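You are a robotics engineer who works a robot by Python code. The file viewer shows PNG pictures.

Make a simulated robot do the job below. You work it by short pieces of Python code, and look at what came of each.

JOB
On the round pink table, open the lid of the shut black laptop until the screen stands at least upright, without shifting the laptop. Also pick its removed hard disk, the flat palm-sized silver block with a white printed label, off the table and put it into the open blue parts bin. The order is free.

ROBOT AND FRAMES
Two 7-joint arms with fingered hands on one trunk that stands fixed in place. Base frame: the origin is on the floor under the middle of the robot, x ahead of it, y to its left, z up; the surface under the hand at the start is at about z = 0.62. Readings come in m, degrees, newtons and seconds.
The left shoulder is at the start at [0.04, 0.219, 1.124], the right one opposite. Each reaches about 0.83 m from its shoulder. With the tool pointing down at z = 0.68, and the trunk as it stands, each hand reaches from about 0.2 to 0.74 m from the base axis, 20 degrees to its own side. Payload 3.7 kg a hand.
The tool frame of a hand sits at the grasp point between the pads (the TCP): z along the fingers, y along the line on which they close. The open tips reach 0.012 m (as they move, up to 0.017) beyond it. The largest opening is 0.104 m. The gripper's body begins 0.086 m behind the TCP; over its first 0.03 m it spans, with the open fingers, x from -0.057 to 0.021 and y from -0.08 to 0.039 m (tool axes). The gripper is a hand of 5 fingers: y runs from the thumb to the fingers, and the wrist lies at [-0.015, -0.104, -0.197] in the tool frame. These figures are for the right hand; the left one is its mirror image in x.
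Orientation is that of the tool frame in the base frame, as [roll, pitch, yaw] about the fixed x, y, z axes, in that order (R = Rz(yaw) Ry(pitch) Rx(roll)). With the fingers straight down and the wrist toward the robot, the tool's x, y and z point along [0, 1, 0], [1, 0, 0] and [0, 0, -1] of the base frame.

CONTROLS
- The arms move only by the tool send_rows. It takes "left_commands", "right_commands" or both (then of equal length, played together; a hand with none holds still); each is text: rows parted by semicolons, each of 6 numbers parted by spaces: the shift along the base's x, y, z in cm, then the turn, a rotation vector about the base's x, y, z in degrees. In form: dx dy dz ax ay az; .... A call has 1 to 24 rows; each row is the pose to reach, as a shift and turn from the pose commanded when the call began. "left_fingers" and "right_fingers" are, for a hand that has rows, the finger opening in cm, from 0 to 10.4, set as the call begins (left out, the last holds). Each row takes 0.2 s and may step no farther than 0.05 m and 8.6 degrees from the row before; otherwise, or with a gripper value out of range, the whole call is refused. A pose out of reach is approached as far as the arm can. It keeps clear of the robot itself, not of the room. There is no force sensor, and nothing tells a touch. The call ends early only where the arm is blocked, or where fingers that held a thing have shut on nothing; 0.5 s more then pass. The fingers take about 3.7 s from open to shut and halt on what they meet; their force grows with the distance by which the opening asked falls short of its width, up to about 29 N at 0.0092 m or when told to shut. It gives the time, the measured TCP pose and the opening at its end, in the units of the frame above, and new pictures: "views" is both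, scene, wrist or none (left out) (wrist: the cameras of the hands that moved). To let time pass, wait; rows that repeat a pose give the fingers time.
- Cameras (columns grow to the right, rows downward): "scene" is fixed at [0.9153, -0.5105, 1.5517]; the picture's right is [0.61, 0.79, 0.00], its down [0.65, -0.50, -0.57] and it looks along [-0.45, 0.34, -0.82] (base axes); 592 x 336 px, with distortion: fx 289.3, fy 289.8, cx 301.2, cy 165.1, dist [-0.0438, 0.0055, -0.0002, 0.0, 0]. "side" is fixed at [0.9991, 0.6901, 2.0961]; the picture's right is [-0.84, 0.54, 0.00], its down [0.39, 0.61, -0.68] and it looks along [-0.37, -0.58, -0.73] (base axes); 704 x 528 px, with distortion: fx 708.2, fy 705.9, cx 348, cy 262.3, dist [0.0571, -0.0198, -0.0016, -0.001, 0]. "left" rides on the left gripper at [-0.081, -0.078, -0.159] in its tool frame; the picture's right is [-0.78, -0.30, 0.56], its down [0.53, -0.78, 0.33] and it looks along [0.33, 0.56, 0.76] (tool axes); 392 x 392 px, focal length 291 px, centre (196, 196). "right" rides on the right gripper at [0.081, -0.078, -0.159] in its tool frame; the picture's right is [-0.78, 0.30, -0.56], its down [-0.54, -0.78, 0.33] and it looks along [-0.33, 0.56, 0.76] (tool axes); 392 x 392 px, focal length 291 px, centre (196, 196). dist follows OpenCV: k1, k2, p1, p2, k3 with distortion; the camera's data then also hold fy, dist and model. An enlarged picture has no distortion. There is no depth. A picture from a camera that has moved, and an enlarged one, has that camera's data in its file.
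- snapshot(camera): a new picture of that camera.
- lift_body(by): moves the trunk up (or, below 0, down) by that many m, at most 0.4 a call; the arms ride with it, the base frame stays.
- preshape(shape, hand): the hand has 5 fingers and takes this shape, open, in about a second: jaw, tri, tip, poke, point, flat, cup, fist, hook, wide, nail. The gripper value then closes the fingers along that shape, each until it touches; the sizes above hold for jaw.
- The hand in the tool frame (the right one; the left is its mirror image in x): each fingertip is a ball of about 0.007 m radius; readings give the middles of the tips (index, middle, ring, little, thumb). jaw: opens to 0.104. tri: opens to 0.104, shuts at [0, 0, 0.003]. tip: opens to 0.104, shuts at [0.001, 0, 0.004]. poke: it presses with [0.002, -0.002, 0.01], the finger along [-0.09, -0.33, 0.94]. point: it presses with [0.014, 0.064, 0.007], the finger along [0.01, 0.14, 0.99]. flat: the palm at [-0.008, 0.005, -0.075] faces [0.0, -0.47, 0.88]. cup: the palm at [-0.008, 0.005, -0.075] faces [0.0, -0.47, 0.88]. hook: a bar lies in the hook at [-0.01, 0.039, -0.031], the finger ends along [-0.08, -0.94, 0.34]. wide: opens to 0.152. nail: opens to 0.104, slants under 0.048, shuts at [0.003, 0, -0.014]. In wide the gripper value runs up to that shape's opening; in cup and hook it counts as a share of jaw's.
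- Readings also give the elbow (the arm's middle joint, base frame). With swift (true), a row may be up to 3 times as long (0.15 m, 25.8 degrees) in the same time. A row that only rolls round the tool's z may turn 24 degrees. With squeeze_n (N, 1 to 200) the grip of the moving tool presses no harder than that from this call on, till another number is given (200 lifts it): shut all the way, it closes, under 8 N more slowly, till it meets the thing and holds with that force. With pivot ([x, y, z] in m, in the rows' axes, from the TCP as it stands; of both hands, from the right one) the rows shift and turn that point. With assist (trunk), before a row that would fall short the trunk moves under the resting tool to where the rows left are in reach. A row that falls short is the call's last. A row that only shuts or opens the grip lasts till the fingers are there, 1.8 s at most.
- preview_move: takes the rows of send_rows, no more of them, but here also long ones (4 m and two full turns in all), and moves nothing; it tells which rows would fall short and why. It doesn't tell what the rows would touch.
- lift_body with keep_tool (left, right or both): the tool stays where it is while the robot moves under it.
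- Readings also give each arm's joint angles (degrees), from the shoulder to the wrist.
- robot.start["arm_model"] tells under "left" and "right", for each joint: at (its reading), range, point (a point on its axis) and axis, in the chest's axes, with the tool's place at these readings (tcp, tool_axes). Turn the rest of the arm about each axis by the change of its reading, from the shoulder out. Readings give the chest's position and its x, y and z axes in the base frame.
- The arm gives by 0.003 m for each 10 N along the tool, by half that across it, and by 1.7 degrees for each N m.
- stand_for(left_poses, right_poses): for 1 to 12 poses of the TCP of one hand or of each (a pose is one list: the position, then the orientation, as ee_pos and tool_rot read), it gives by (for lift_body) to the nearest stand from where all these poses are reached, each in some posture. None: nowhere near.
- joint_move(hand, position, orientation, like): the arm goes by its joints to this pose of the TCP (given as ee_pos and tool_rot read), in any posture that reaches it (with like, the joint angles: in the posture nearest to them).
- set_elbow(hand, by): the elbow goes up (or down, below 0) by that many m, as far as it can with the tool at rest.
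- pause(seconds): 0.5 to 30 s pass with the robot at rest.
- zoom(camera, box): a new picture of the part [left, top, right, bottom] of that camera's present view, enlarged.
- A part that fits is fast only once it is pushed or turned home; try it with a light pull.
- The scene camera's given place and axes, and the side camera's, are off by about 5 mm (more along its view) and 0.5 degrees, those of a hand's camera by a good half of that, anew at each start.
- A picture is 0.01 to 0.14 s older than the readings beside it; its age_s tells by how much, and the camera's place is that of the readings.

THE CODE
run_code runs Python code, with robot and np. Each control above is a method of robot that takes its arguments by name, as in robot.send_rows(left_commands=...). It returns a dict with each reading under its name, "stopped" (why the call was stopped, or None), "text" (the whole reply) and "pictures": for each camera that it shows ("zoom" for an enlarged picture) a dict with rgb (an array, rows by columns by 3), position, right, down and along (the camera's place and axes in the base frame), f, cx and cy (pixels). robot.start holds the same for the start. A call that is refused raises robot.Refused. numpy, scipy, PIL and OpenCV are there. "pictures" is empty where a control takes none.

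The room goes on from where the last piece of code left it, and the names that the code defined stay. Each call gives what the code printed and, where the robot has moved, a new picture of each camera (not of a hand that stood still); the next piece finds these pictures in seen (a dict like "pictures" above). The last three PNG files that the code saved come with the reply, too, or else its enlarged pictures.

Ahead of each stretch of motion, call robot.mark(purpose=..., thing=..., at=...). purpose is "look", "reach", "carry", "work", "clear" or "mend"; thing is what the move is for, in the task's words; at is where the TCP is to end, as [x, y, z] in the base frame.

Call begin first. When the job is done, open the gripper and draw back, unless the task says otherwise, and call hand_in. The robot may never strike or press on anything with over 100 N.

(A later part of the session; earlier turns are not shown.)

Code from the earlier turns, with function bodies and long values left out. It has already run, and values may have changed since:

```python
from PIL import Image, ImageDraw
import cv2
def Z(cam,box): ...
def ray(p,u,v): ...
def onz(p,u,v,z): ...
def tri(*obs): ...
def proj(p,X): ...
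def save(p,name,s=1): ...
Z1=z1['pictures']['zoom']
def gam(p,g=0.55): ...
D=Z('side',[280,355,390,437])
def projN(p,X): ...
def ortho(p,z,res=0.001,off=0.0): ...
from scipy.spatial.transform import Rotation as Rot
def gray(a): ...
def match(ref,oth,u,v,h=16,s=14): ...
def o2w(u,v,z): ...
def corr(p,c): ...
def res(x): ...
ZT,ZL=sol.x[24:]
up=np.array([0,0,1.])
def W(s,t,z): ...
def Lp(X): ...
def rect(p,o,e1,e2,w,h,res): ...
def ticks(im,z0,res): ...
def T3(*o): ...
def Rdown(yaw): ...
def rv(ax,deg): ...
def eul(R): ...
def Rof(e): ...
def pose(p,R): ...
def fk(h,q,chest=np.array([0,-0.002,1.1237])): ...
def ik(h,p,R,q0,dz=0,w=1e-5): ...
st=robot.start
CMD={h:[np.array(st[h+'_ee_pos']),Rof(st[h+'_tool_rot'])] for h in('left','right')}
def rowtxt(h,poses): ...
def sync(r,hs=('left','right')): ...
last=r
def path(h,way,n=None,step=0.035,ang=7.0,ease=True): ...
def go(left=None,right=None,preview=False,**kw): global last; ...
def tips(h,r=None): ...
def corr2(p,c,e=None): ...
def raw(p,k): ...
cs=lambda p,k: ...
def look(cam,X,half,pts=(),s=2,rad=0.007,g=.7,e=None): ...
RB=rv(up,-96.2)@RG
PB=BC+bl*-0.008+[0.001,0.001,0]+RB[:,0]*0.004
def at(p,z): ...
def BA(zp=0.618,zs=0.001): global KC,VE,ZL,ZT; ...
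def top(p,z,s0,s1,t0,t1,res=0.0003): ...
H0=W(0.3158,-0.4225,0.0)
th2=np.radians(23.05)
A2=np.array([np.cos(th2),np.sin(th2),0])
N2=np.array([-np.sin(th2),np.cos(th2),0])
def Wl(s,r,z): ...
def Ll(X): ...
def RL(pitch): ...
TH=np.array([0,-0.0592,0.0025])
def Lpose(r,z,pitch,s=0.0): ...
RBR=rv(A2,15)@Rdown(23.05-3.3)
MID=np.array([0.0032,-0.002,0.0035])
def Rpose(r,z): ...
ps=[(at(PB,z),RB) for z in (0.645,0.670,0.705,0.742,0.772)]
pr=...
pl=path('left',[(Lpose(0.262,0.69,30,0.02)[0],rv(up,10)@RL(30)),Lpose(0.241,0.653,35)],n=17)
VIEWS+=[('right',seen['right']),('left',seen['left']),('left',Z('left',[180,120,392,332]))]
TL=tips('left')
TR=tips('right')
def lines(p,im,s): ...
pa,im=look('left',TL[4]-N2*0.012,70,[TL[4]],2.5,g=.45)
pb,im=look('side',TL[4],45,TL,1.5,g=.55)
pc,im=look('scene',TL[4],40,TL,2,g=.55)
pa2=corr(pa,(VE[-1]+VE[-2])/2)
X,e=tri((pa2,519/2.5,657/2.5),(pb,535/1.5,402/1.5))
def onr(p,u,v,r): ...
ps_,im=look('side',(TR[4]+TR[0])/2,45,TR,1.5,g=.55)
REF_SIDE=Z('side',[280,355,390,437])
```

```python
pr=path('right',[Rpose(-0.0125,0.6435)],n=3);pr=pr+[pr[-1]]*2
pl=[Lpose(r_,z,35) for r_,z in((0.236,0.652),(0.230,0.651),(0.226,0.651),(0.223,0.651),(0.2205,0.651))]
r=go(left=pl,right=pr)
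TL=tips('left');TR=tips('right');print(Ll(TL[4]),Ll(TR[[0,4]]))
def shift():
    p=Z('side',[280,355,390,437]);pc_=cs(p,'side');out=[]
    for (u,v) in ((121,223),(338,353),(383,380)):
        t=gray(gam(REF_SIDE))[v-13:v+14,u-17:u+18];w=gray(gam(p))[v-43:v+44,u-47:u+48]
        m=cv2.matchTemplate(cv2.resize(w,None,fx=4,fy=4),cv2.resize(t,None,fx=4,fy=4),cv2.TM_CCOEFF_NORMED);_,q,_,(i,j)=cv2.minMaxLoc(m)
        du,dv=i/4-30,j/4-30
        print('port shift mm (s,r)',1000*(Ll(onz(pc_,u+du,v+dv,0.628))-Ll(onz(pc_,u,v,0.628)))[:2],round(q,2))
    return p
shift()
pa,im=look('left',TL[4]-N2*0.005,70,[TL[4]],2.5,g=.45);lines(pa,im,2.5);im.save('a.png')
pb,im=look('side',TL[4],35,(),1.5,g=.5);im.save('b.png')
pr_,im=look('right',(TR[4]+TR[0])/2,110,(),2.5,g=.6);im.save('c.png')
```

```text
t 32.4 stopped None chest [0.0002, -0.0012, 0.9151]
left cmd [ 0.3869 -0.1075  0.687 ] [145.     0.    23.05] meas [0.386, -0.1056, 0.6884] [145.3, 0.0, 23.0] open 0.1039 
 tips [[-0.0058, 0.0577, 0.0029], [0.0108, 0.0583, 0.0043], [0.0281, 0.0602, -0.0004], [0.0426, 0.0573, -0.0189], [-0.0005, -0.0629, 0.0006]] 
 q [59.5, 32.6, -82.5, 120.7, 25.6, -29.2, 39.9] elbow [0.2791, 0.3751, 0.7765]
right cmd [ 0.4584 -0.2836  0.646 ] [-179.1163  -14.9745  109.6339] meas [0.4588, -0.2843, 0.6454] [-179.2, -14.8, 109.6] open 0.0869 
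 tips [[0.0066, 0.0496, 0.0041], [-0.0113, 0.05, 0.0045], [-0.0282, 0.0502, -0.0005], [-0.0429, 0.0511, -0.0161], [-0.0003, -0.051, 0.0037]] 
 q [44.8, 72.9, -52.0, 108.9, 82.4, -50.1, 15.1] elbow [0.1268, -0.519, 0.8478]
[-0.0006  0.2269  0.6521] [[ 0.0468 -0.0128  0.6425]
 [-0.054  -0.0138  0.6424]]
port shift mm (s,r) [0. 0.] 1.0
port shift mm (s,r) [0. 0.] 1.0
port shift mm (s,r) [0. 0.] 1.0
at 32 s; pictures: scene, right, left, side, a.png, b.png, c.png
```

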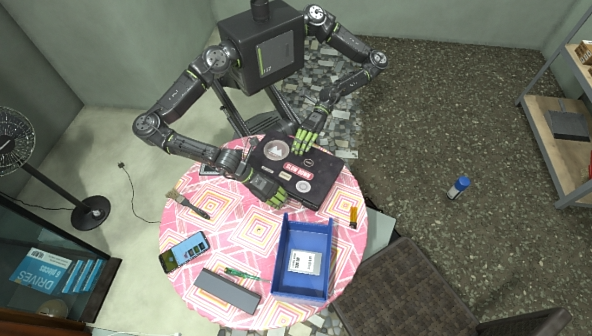

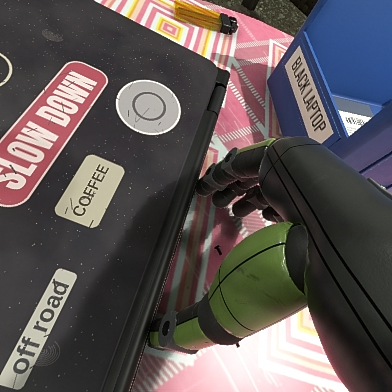

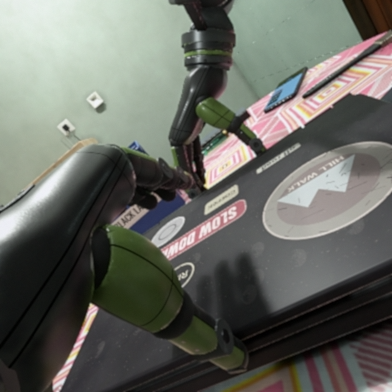

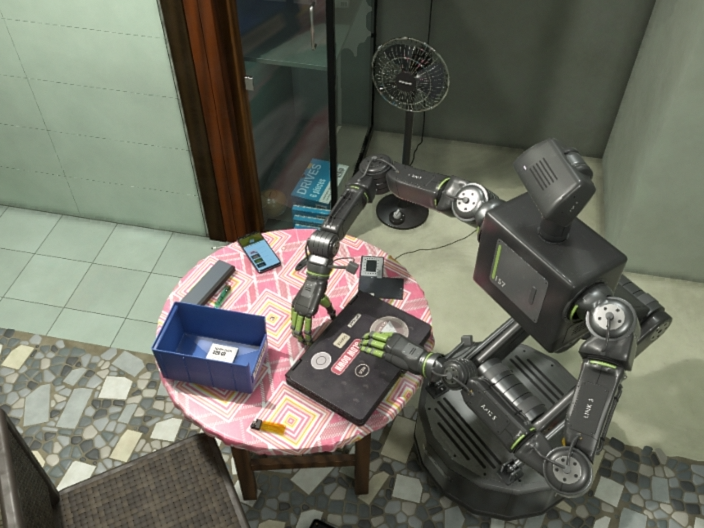

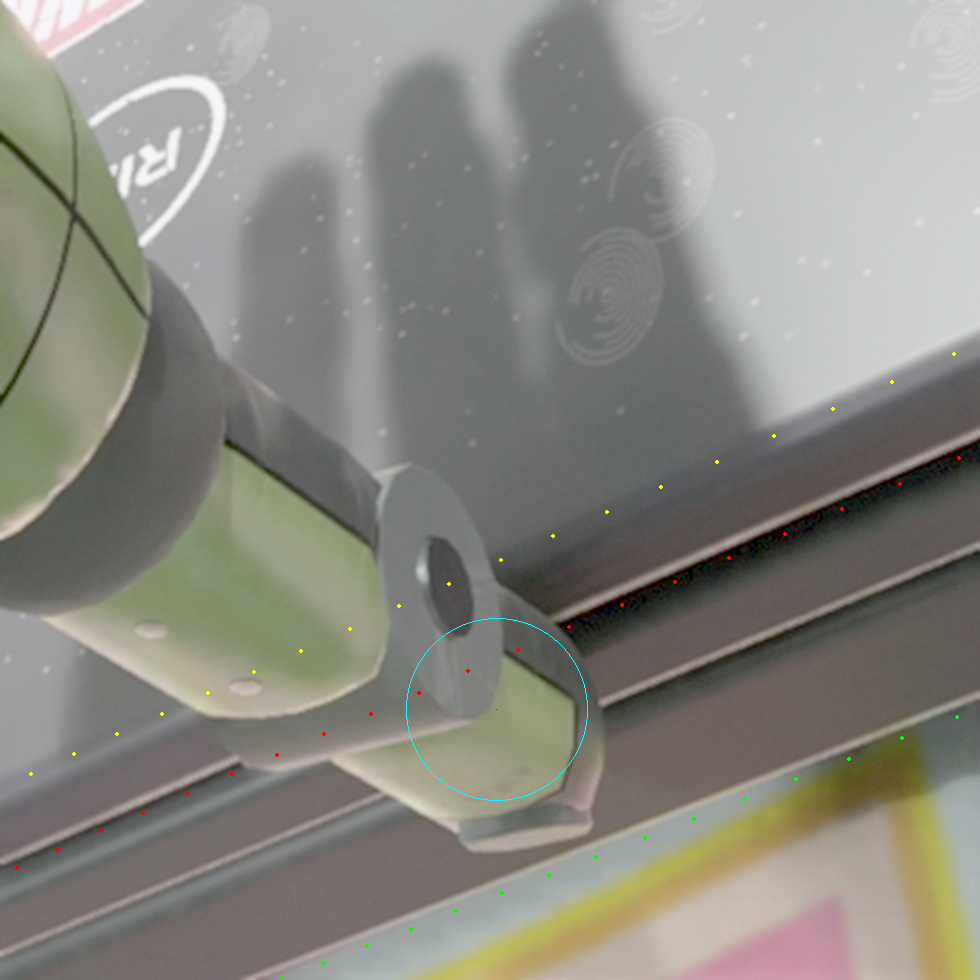

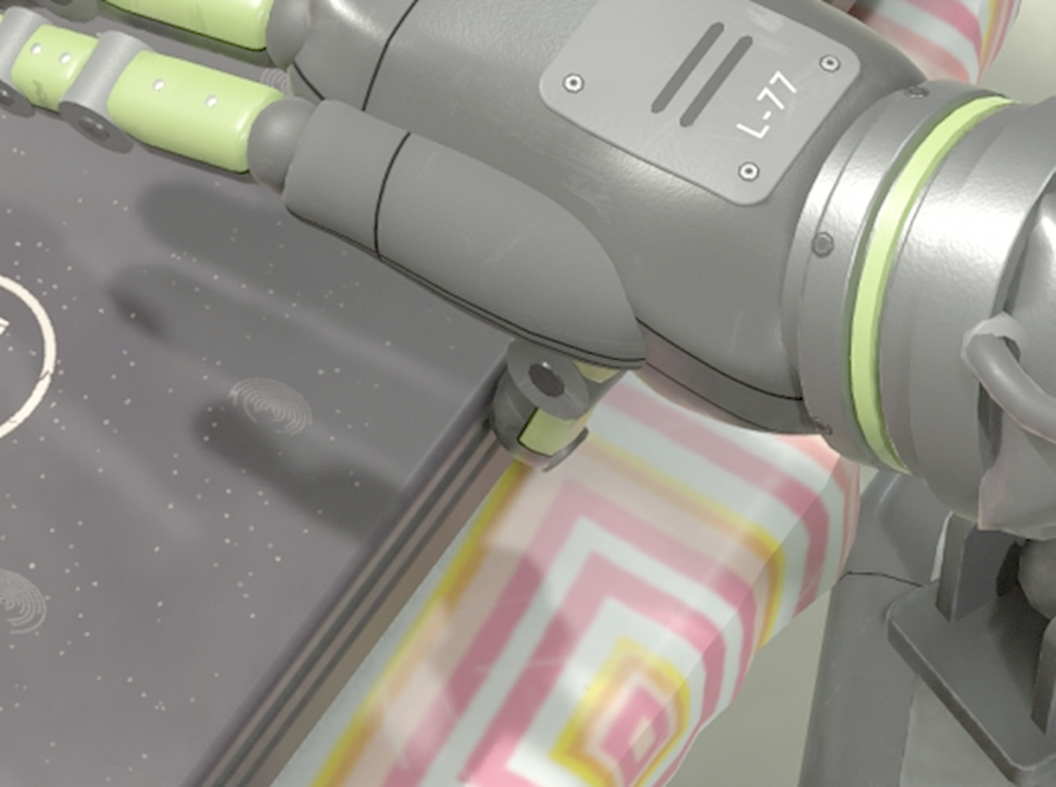

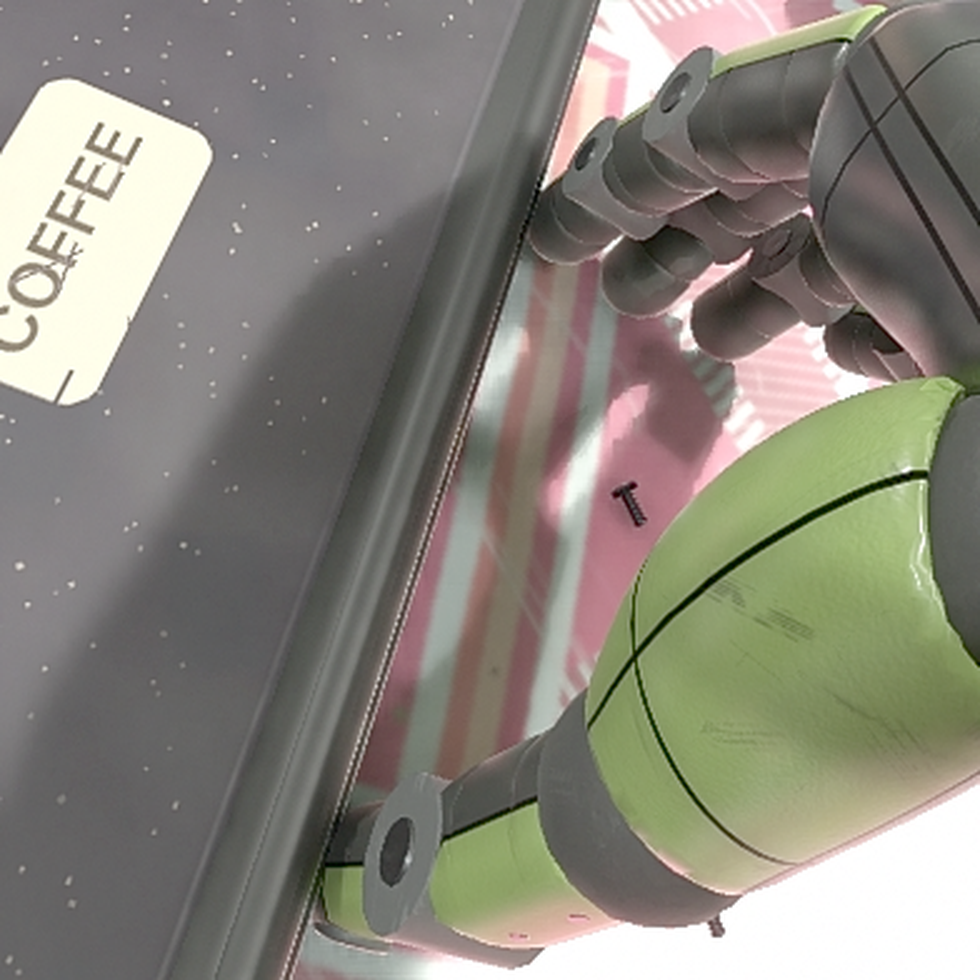

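```python
ZH=0.652
def arc(thd,phd,dl):
    psi=np.radians(thd+phd);p0=np.radians(21);rb=0.0075
    if psi<p0: c=np.array([0.219+rb,-0.001-rb*psi])
    elif psi<p0+np.pi/2: c=np.array([0.219+rb*np.cos(psi-p0),-0.001-rb*p0-rb*np.sin(psi-p0)])
    else: c=np.array([0.219-rb*(psi-p0-np.pi/2),-0.001-rb*p0-rb])
    c[0]-=dl;t=np.radians(thd)
    return Lpose(c[0]*np.cos(t)-c[1]*np.sin(t),ZH+c[0]*np.sin(t)+c[1]*np.cos(t),35+phd)
robot.mark(purpose='work',thing='lid of the laptop',at=[float(x) for x in arc(103,30,0.008)[0]])
pl=[arc(t,p,d) for t,p,d in((0.4,0.5,0.0075),(1.5,2,0.008),(3.2,4,0.008),(5.5,6.5,0.008),(8.5,9,0.008),(12,12,0.008))]
r=go(left=pl)
TL=tips('left');print(Ll(TL[4]))
p=shift();save(gam(p),'c.png',1.5)
pa,im=look('left',TL[4]-N2*0.005,70,[TL[4]],2.5,g=.45);im.save('a.png')
pb,im=look('side',TL[4],35,(),1.5,g=.5);im.save('b.png')
```

```text
t 34.1 stopped None chest [0.0004, -0.0016, 0.9151]
left cmd [ 0.3859 -0.1051  0.7384] [133.    -0.    23.05] meas [0.3865, -0.1045, 0.7384] [133.3, -0.2, 23.3] open 0.0989 
 tips [[-0.0058, 0.0577, 0.0029], [0.0108, 0.0583, 0.0043], [0.0281, 0.0602, -0.0004], [0.0426, 0.0573, -0.0189], [-0.0001, -0.0591, 0.0018]] 
 q [52.0, 34.9, -73.6, 124.5, 18.2, -22.9, 41.6] elbow [0.2588, 0.3867, 0.7521]
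[0.0007 0.2156 0.6942]
port shift mm (s,r) [-0.0362 -0.7345] 1.0
port shift mm (s,r) [ 0.0859 -0.5033] 1.0
port shift mm (s,r) [ 0.0509 -0.6347] 1.0
at 34 s; pictures: scene, left, side, c.png, a.png, b.png
```

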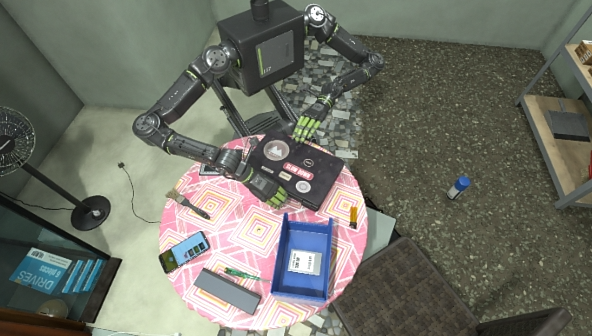

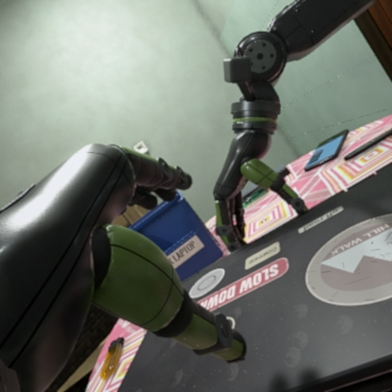

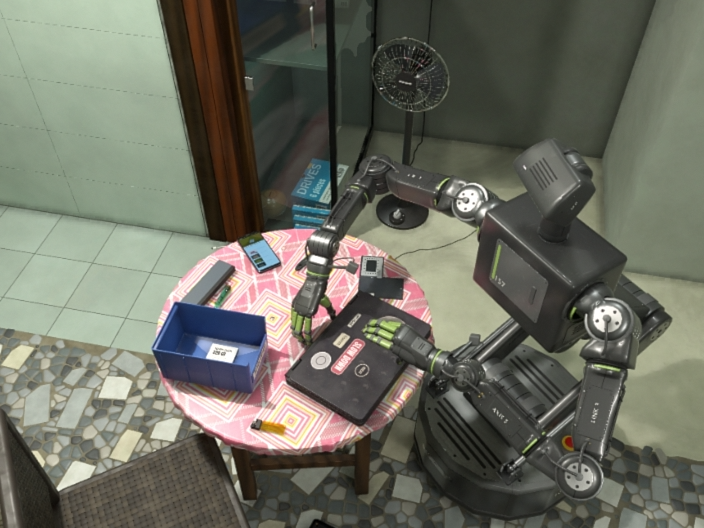

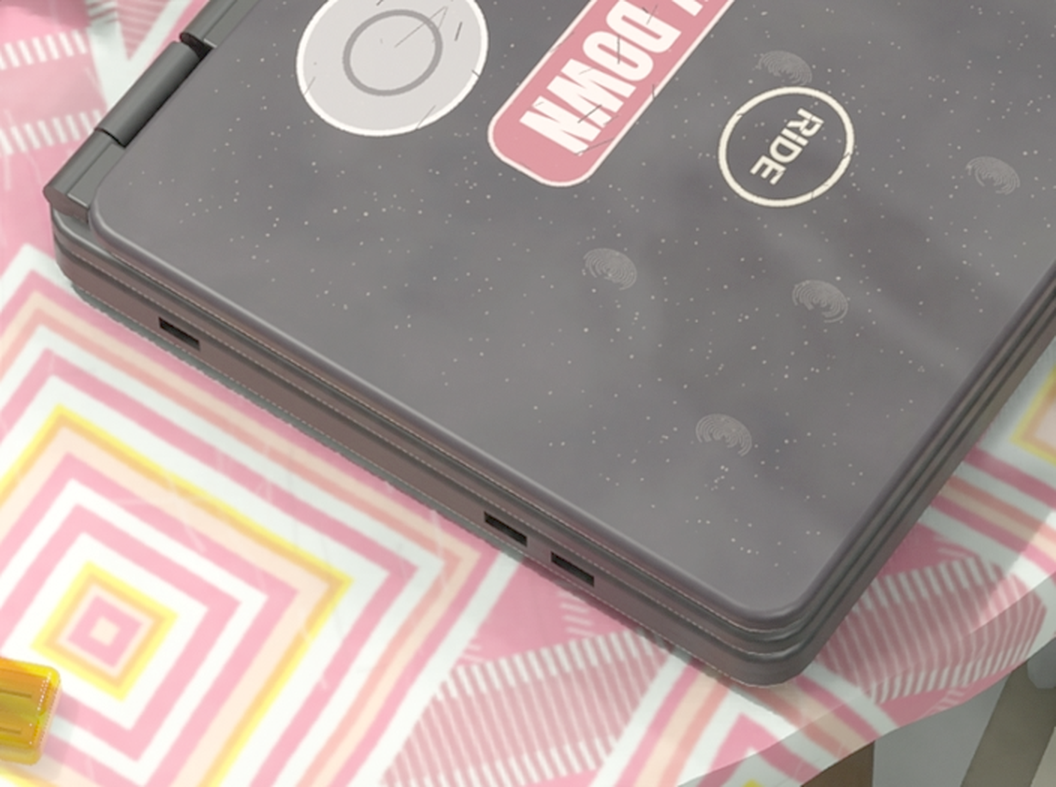

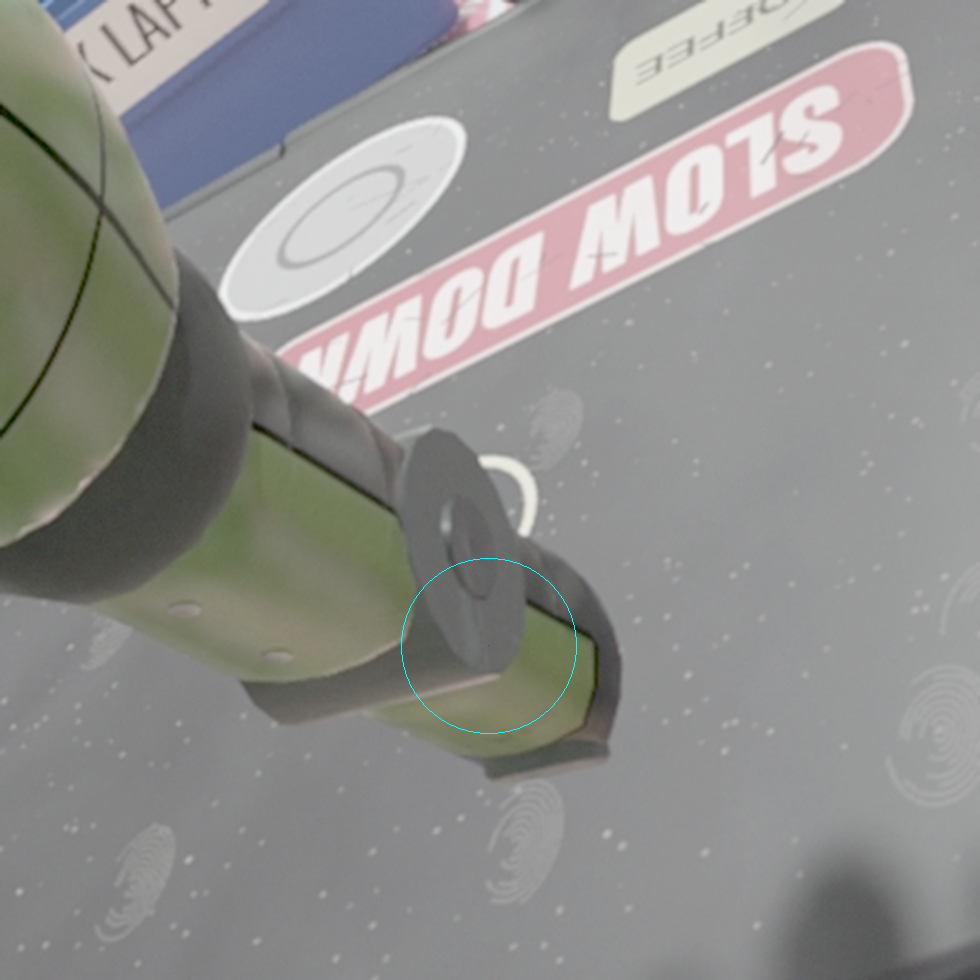

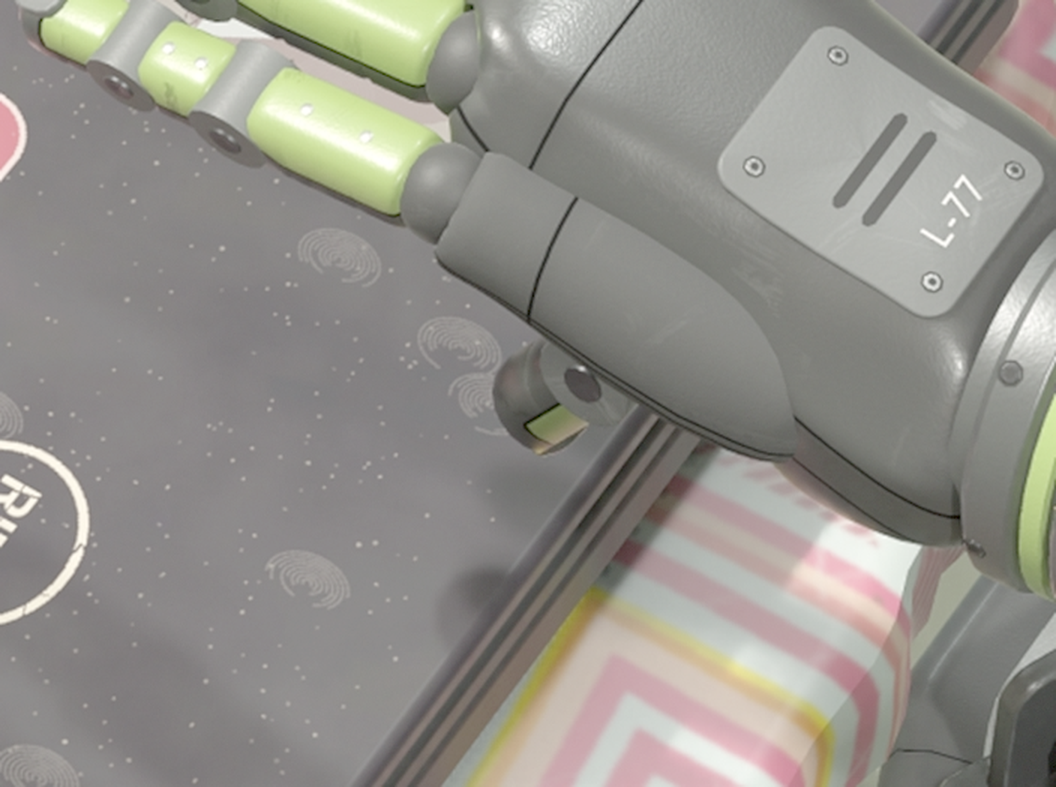

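```python
def track(ref,cur,u,v,hw=17,hh=13,s=20):
    t=gray(gam(ref))[v-hh:v+hh+1,u-hw:u+hw+1];w=gray(gam(cur))[v-hh-s:v+hh+s+1,u-hw-s:u+hw+s+1]
    m=cv2.matchTemplate(cv2.resize(w,None,fx=6,fy=6,interpolation=cv2.INTER_CUBIC),cv2.resize(t,None,fx=6,fy=6,interpolation=cv2.INTER_CUBIC),cv2.TM_CCOEFF_NORMED);_,q,_,(i,j)=cv2.minMaxLoc(m)
    return round(i/6-s,2),round(j/6-s,2),round(q,2)
for nm,uv in(('port',(121,223)),('port',(383,380)),('ride',(525,98)),('print',(484,290)),('circle',(262,60)),('cloth',(68,420))): print(nm,track(REF_SIDE,p,*uv))
print(proj(cs(p,'side'),Wl(0.12,0.19,0.658))-proj(cs(p,'side'),Wl(0.12,0.19,0.657)))
# thumb geometry in the tool frame
Rt=Rof(last['left_tool_rot']);Pt=np.array(last['left_ee_pos'])
def ontool(p,u,v,x):
    o,d=ray(p,u,v);o=Rt.T@(o-Pt);d=Rt.T@d;return o+d*(x-o[0])/d[0]
print('IP',ontool(pa,468/2.5,547/2.5,-0.0105),ontool(pb,581/1.5,383/1.5,0.0105))
print('tip',ontool(pa,522/2.5,655/2.5,0),ontool(pb,539/1.5,405/1.5,0))
print('mcp',ontool(pa,60/2.5,420/2.5,0))
print('nail',ontool(pa,608/2.5,755/2.5,-0.004),ontool(pb,543/1.5,455/1.5,0.004))
```

```text
port (-1.5, -1.0, 1.0)
port (-1.5, -0.67, 1.0)
ride (-1.33, -0.67, 0.99)
print (-1.67, -0.17, 0.87)
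circle (-1.33, -0.67, 1.0)
cloth (0.0, 0.0, 1.0)
[ 0.0356 -1.4715]
IP [-0.0105 -0.055  -0.0162] [ 0.0105 -0.0482 -0.0268]
tip [ 0.     -0.0601  0.007 ] [ 0.     -0.0602  0.0012]
mcp [ 0.     -0.0423 -0.046 ]
nail [-0.004  -0.0689  0.0076] [ 0.004  -0.0671  0.0028]
at 34 s; pictures: none, as the robot has not moved
```

```python
robot.mark(purpose='mend',thing='lid of the laptop',at=[float(x) for x in Lpose(0.214,0.6555,55)[0]])
pl=[Lpose(*x) for x in((0.225,0.683,50),(0.234,0.667,53),(0.236,0.654,55),(0.231,0.6497,55),(0.226,0.6497,55),(0.220,0.652,55),(0.214,0.6548,55))]
pr=[Rpose(x,0.6435) for x in(-0.0125,-0.0125,-0.0125,-0.0125,-0.012,-0.011,-0.010)]
r=go(left=pl,right=pr,squeeze_n=200)
def rep():
    global TL,TR,pa,pb
    TL=tips('left');TR=tips('right');print(Ll(TL[4]),Ll(TR[[0,4]]))
    for h in('left','right'): print(h,'give mm',1000*(Ll(last[h+'_ee_pos'])-Ll(CMD[h][0])))
    p=shift();save(gam(p),'c.png',1.5)
    for nm,uv in(('port',(121,223)),('port',(383,380)),('ride',(525,98)),('circle',(262,60))): print(nm,track(REF_SIDE,p,*uv))
    pa,im=look('left',TL[4]-N2*0.005,70,[TL[4]],2.5,g=.45);lines(pa,im,2.5);im.save('a.png')
    pb,im=look('side',TL[4],35,(),1.5,g=.5);im.save('b.png')
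rep()
```

```text
t 36.4 stopped stopped in row 7 (right hand): the held thing left the tool; the commanded pose is now the measured one chest [0.0007, -0.0009, 0.9144]
left cmd [ 0.3836 -0.0996  0.7047] [125.     0.    23.05] meas [0.3822, -0.0948, 0.7021] [126.5, 0.2, 23.4] open 0.104 
 tips [[-0.0058, 0.0577, 0.0029], [0.0108, 0.0583, 0.0043], [0.0281, 0.0602, -0.0004], [0.0426, 0.0573, -0.0189], [0.0003, -0.0646, -0.0004]] 
 q [37.6, 35.9, -68.5, 120.5, 8.9, -10.2, 39.1] elbow [0.2096, 0.3893, 0.7059]
right cmd [ 0.4574 -0.2813  0.646 ] [-179.1163  -14.9745  109.6339] meas [0.4584, -0.2841, 0.6459] [-179.3, -14.8, 109.6] open 0.0876 
 tips [[0.0066, 0.0496, 0.0041], [-0.0113, 0.05, 0.0045], [-0.0282, 0.0502, -0.0005], [-0.0429, 0.0511, -0.0161], [-0.0003, -0.051, 0.0037]] 
 q [44.8, 73.0, -51.9, 109.1, 82.2, -50.0, 15.3] elbow [0.1268, -0.519, 0.8478]
clock: 36.4
left_ee_pos: [0.3822, -0.0948, 0.7021]
left_tool_rot: [126.5, 0.2, 23.4]
left_opening: 0.104
left_shape: jaw
left_fingertips: [[-0.0058, 0.0577, 0.0029], [0.0108, 0.0583, 0.0043], [0.0281, 0.0602, -0.0004], [0.0426, 0.0573, -0.0189], [0.0003, -0.0646, -0.0004]]
left_joint angles: [37.6, 35.9, -68.5, 120.5, 8.9, -10.2, 39.1]
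left_elbow: [0.2096, 0.3893, 0.7059]
right_ee_pos: [0.4584, -0.2841, 0.6459]
right_tool_rot: [-179.3, -14.8, 109.6]
right_opening: 0.0876
right_shape: jaw
right_fingertips: [[0.0066, 0.0496, 0.0041], [-0.0113, 0.05, 0.0045], [-0.0282, 0.0502, -0.0005], [-0.0429, 0.0511, -0.0161], [-0.0003, -0.051, 0.0037]]
right_joint angles: [44.8, 73.0, -51.9, 109.1, 82.2, -50.0, 15.3]
right_elbow: [0.1268, -0.519, 0.8478]
left joints allow a turn about the tool's z of: [190.0, -70.0]
right joints allow a turn about the tool's z of: [160.0, -170.0]
trunk travel left (down, up): [-0.152, 0.319]
chest position: [0.0007, -0.0009, 0.9144]
chest axes: [[1.0, 0.0001, -0.0003], [-0.0001, 1.0, 0.0007], [0.0003, -0.0007, 1.0]]
stopped in row 7 (right hand): the held thing left the tool; the commanded pose is now the measured one
[0.0005 0.2257 0.6504] [[ 0.0465 -0.0124  0.643 ]
 [-0.0543 -0.0135  0.6428]]
left give mm [ 0.6156  4.9059 -2.6277]
right give mm [-0.1979 -2.9209 -0.1241]
port shift mm (s,r) [-0.0362 -0.7345] 1.0
port shift mm (s,r) [ 0.0859 -0.5033] 1.0
port shift mm (s,r) [ 0.0509 -0.6347] 1.0
port (-1.5, -1.0, 1.0)
port (-1.5, -0.67, 1.0)
ride (-1.33, -0.67, 1.0)
circle (-1.33, -0.67, 1.0)
at 36 s; pictures: scene, left, side, c.png, a.png, b.png
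```

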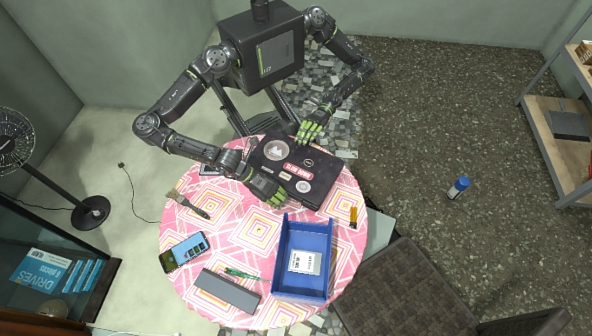

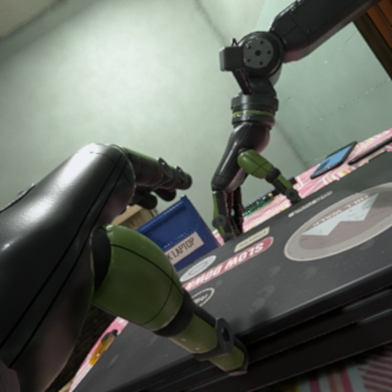

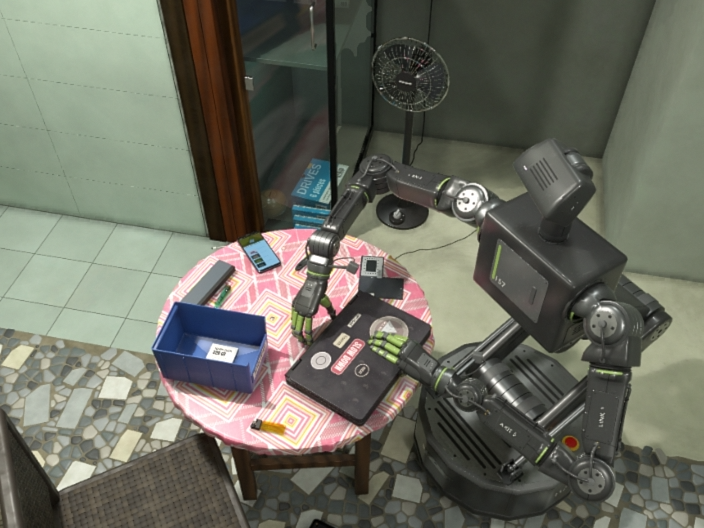

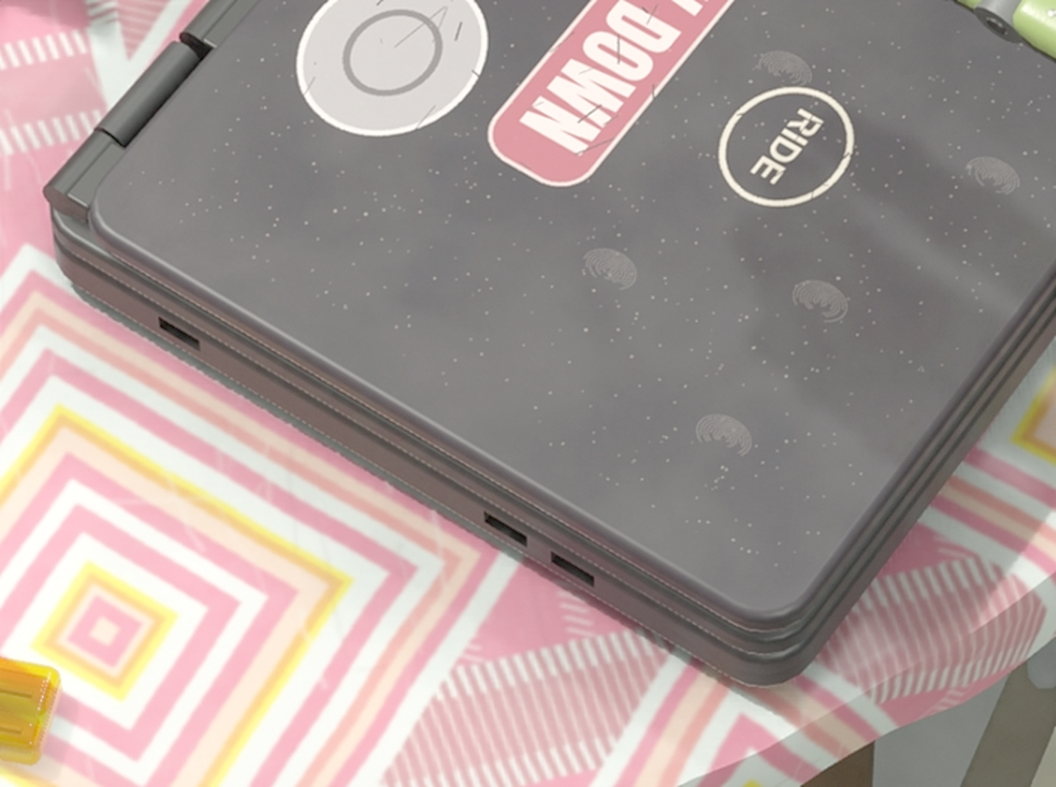

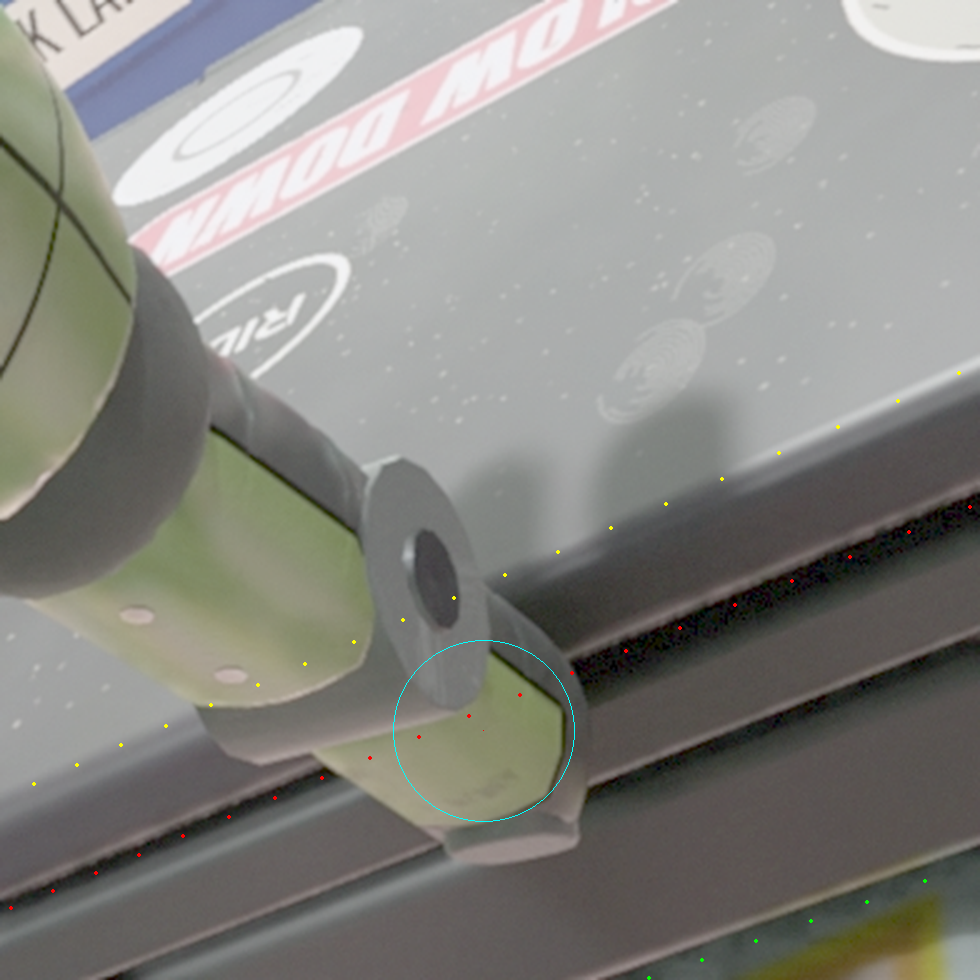

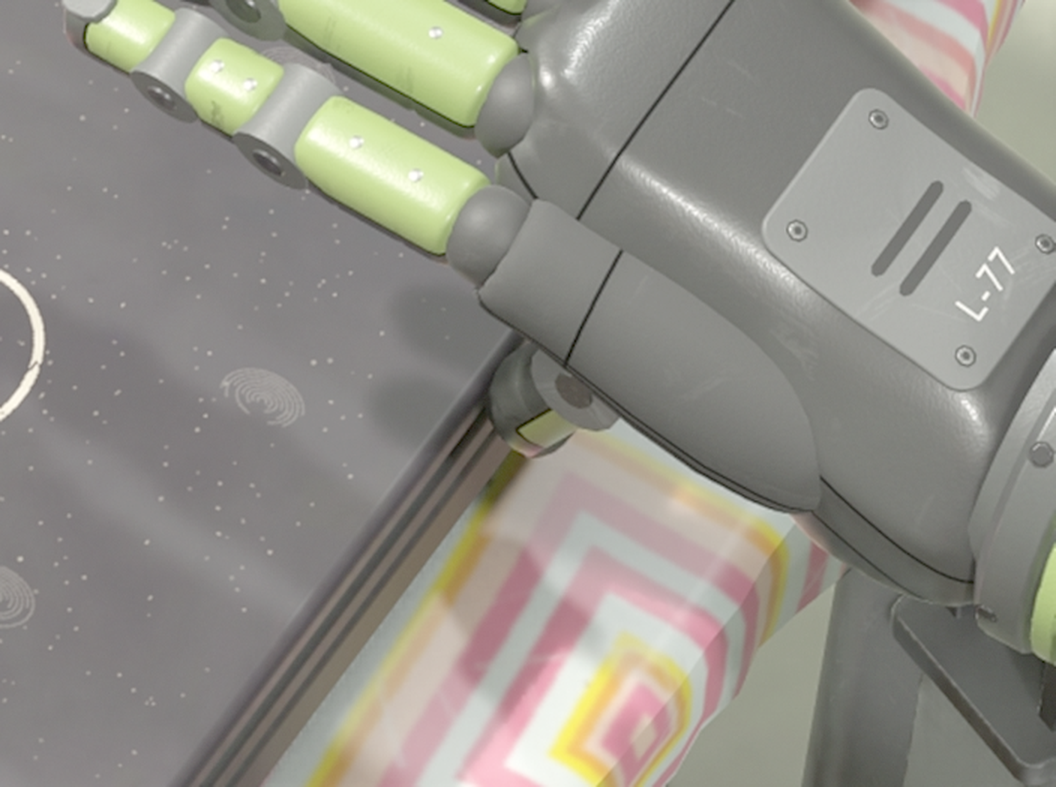

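```python
import re,ast
def ptips(h,row):
    t=robot.preview_move(**{h+'_commands':' '.join('%.4f'%x for x in row)})['text']
    return np.array(ast.literal_eval(re.search(r'\(base frame\): (\[\[.*\]\])',t).group(1)))
def readcmd(h):
    ds=[0,0.00025,0.0005,0.00075]
    f=lambda rot: np.mean([ptips(h,[d*100]*3+rot)-d for d in ds],0)
    T0=f([0,0,0]);A_=[];b_=[]
    for rot in([0,0,90],[90,0,0]):
        R=Rot.from_rotvec(np.radians(rot)).as_matrix();T=f(rot)
        A_.append(np.eye(3)-R);b_.append((T-T0@R.T).mean(0))
    c=np.linalg.lstsq(np.vstack(A_),np.concatenate(b_),rcond=None)[0]
    R=Rot.align_vectors(T0-c,np.array(last[h+'_fingertips']))
    print(h,c,eul(R[0].as_matrix()),R[1]);return [c,R[0].as_matrix()]
cl=readcmd('left');cr=readcmd('right')
```

```text
left [ 0.3823 -0.0963  0.7045] [125.5855   0.4358  22.9255] 0.001249866503694769
right [ 0.4571 -0.2826  0.6455] [-179.1833  -14.8963  109.4688] 0.0012474273660579328
at 36 s; pictures: scene, side
```

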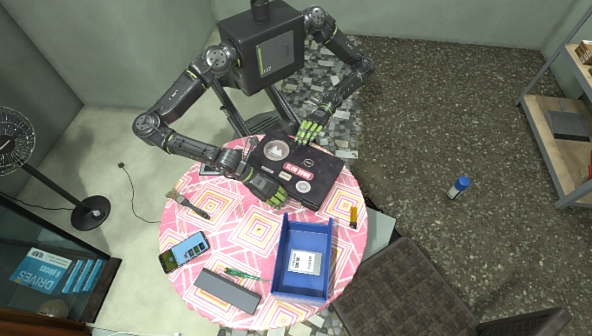

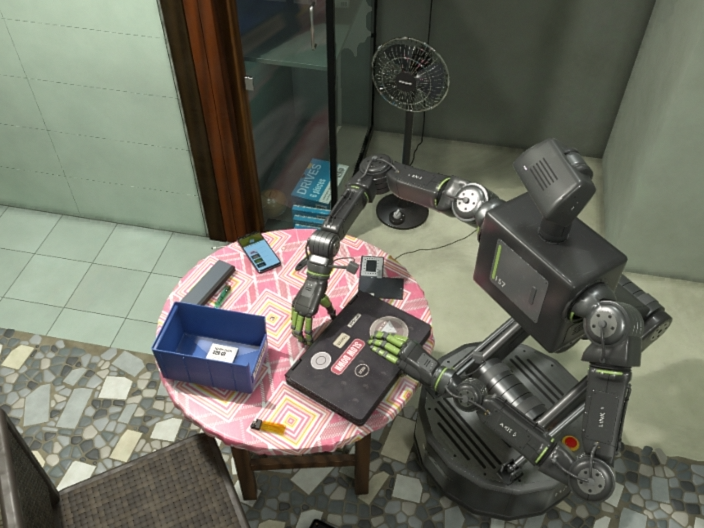

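```python
CMD['left']=[cl[0],RL(54.3)];CMD['right']=[cr[0],RBR]
print(Ll(CMD['left'][0]+CMD['left'][1]@TH))
robot.mark(purpose='work',thing='lid of the laptop',at=[float(x) for x in arc(103,30,0.008)[0]])
pl=[Lpose(*x) for x in((0.2135,0.6565,55.5),(0.210,0.6585,57),(0.2085,0.661,58.5),(0.2085,0.6635,60),(0.2085,0.666,61.5))]
r=go(left=pl);rep()
```

```text
[0.0001 0.2181 0.655 ]
t 37.9 stopped None chest [0.0009, -0.001, 0.9144]
left cmd [ 0.3834 -0.0992  0.7192] [118.5    0.    23.05] meas [0.383, -0.0936, 0.7144] [120.2, 0.2, 23.2] open 0.104 
 tips [[-0.0058, 0.0577, 0.0029], [0.0108, 0.0583, 0.0043], [0.0281, 0.0602, -0.0004], [0.0426, 0.0573, -0.0189], [0.0005, -0.0619, 0.001]] 
 q [31.8, 34.5, -63.5, 118.9, 6.1, -3.4, 37.9] elbow [0.1923, 0.3828, 0.688]
[0.0021 0.2181 0.6604] [[ 0.0462 -0.0183  0.6432]
 [-0.0551 -0.0183  0.6435]]
left give mm [ 1.8215  5.3397 -4.8189]
right give mm [-0.2231 -5.76    0.925 ]
port shift mm (s,r) [ -0.1884 -10.1839] 0.99
port shift mm (s,r) [  1.2183 -10.0961] 0.96
port shift mm (s,r) [  1.4538 -10.1798] 0.92
port (-20.0, -12.67, 0.98)
port (-20.0, -7.33, 0.83)
ride (-20.0, -17.33, 0.9)
circle (-20.0, -14.83, 1.0)
at 38 s; pictures: scene, right, left, side, c.png, a.png, b.png
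```

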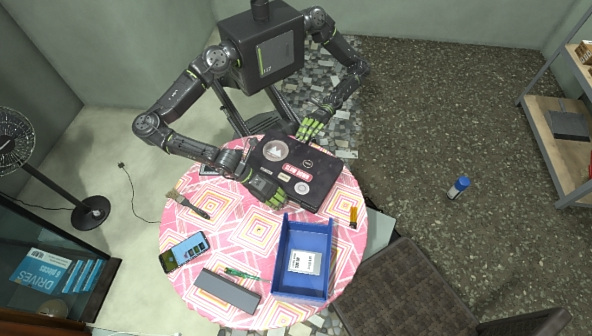

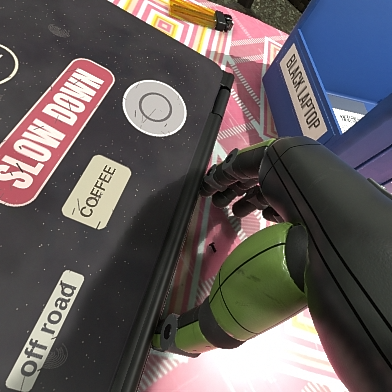

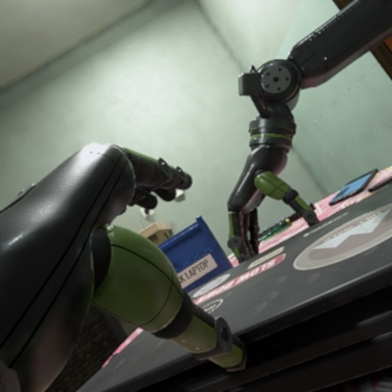

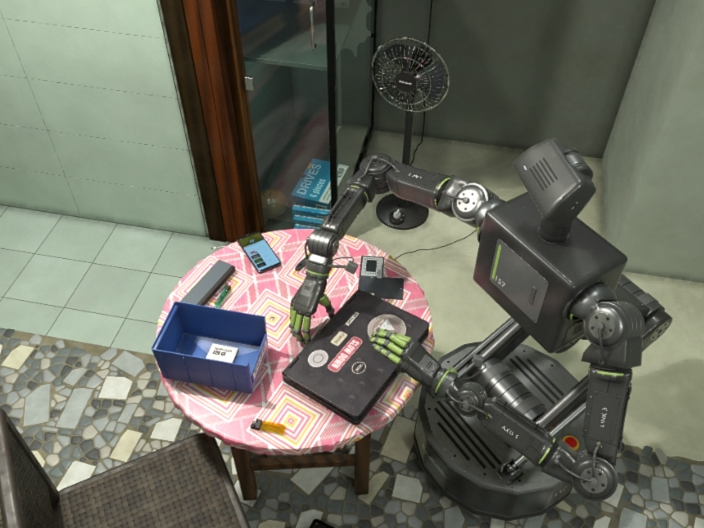

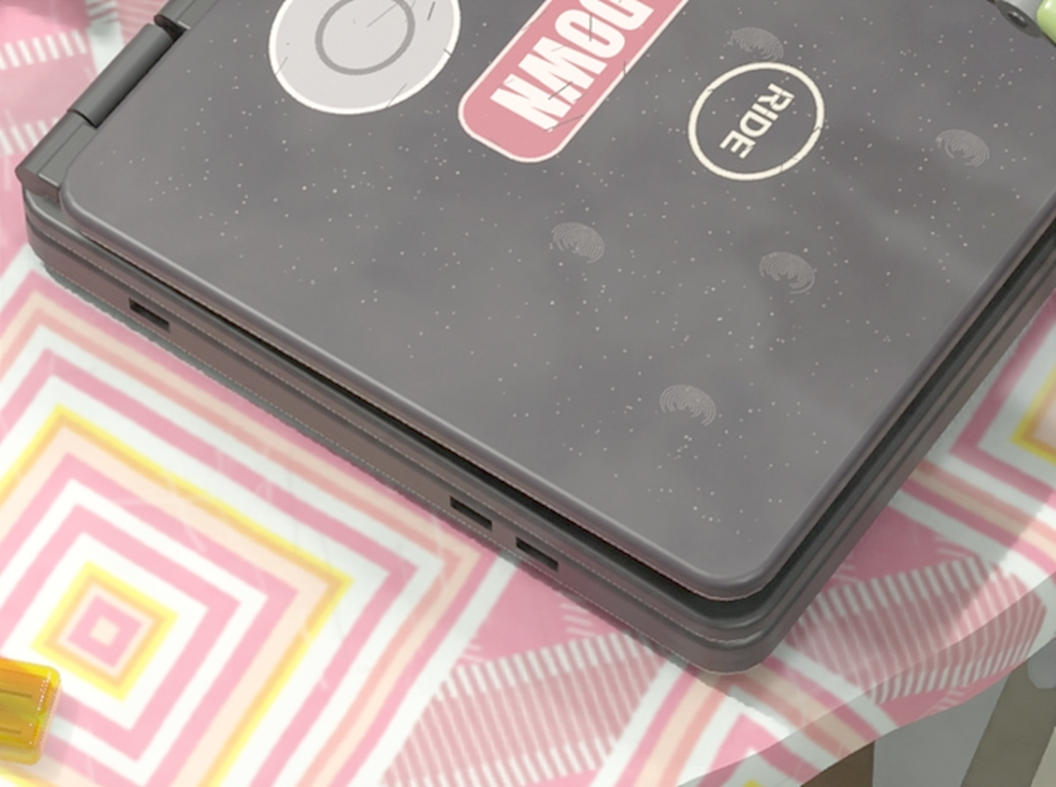

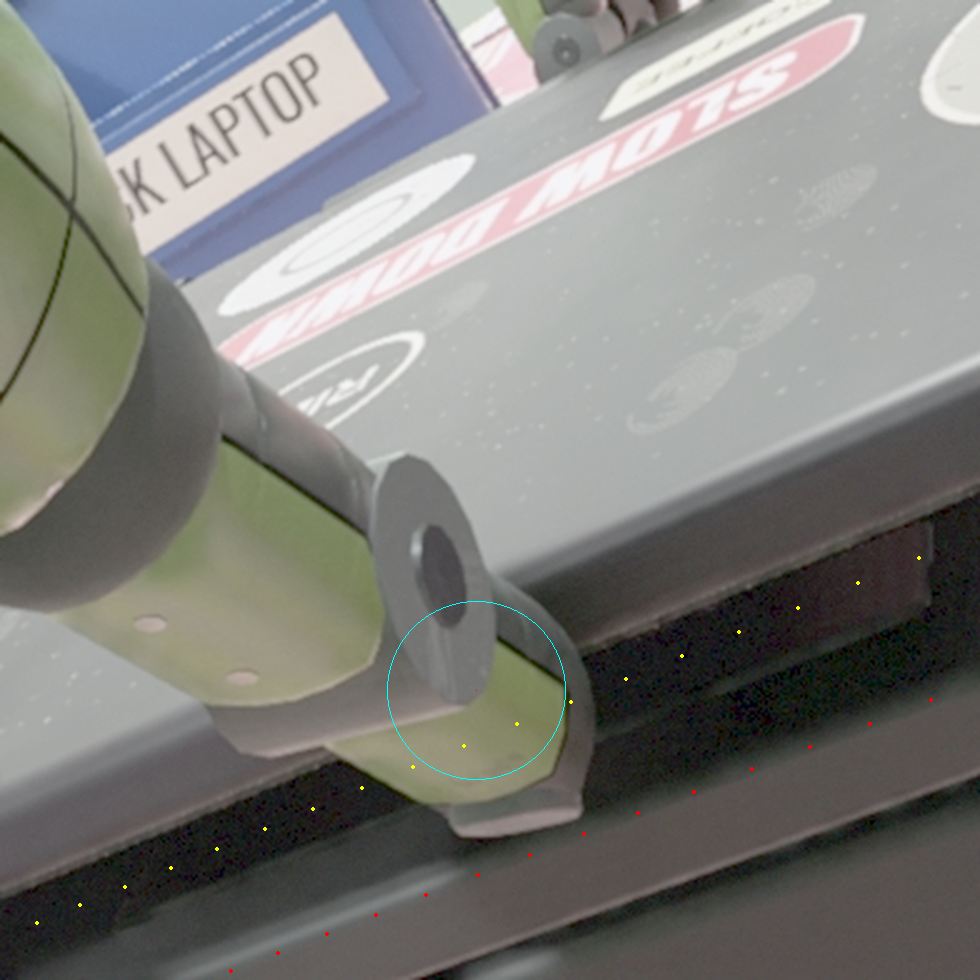

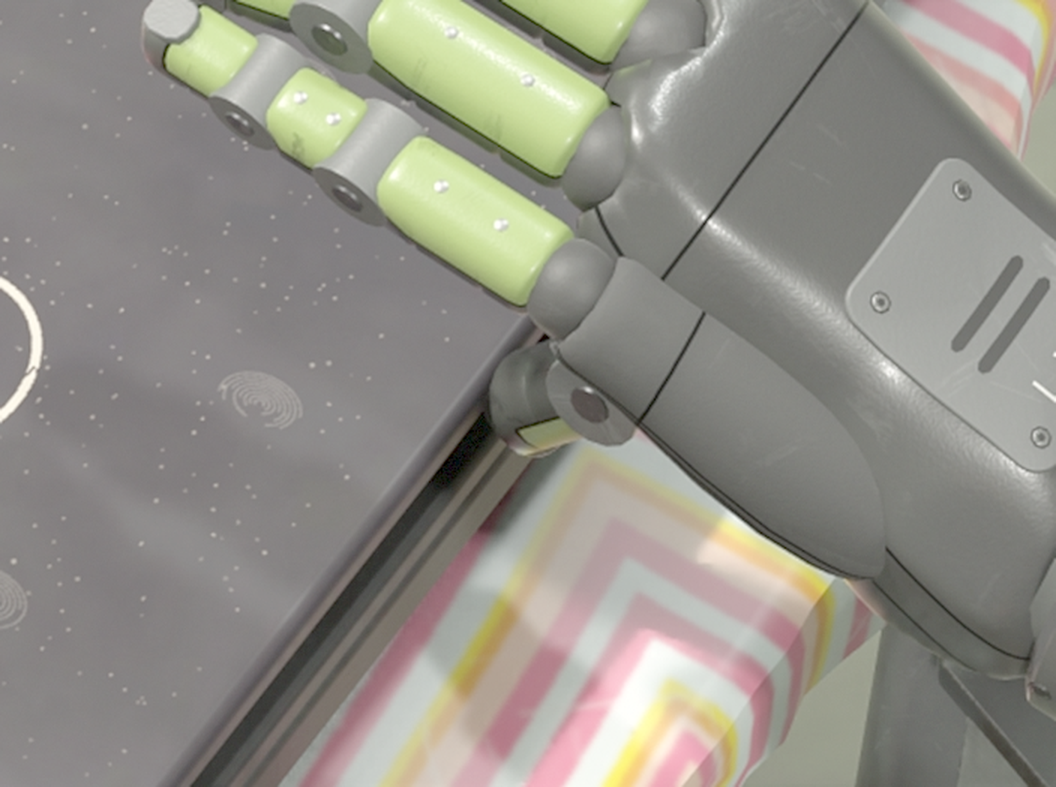

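```python
def basepose():
    out=[]
    for ref,k,box,pts in ((Z1,'scene',[225,115,365,225],[Wl(-0.108,0,0.654),Wl(-0.144,0,0.654),Wl(0.108,0,0.654),Wl(0.144,0,0.654)]),(REF_SIDE,'side',[280,355,390,437],None)):
        cur=cs(Z(k,box),k);rf=cs(ref,k)
        if pts is None: pts=[onz(rf,u,v,0.628) for u,v in((121,223),(338,353),(383,380))]
        for X in pts:
            f=lambda p,h: gray(gam(rect(p,X-A2*h*0.0002+N2*h*0.0002,A2,-N2,2*h+1,2*h+1,0.0002)))
            m=cv2.matchTemplate(f(cur,105),f(rf,35),cv2.TM_CCOEFF_NORMED);_,q,_,(i,j)=cv2.minMaxLoc(m)
            print(k,Ll(X)[:2],'shift s,r mm',round((i-70)*.2,1),round(-(j-70)*.2,1),round(q,2))
        out.append(cur)
    return out
o=basepose();save(gam(o[0]),'a.png',2)
p=Z('left',[150,240,392,392]);save(gam(p,.35),'b.png',2.5)
pr_,im=look('right',(TR[4]+TR[0])/2,110,(),2.5,g=.6);im.save('c.png')
```

```text
scene [-0.108  0.   ] shift s,r mm 9.2 3.2 0.5
scene [-0.144 -0.   ] shift s,r mm 2.2 -7.8 0.43
scene [ 0.108 -0.   ] shift s,r mm -0.8 -9.4 0.97
scene [0.144 0.   ] shift s,r mm -0.8 -9.8 0.98
side [0.165  0.0387] shift s,r mm -0.2 -10.2 0.98
side [0.165  0.1388] shift s,r mm 1.2 -10.2 0.91
side [0.165 0.159] shift s,r mm 1.6 -10.2 0.88
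at 38 s; pictures: a.png, b.png, c.png
```

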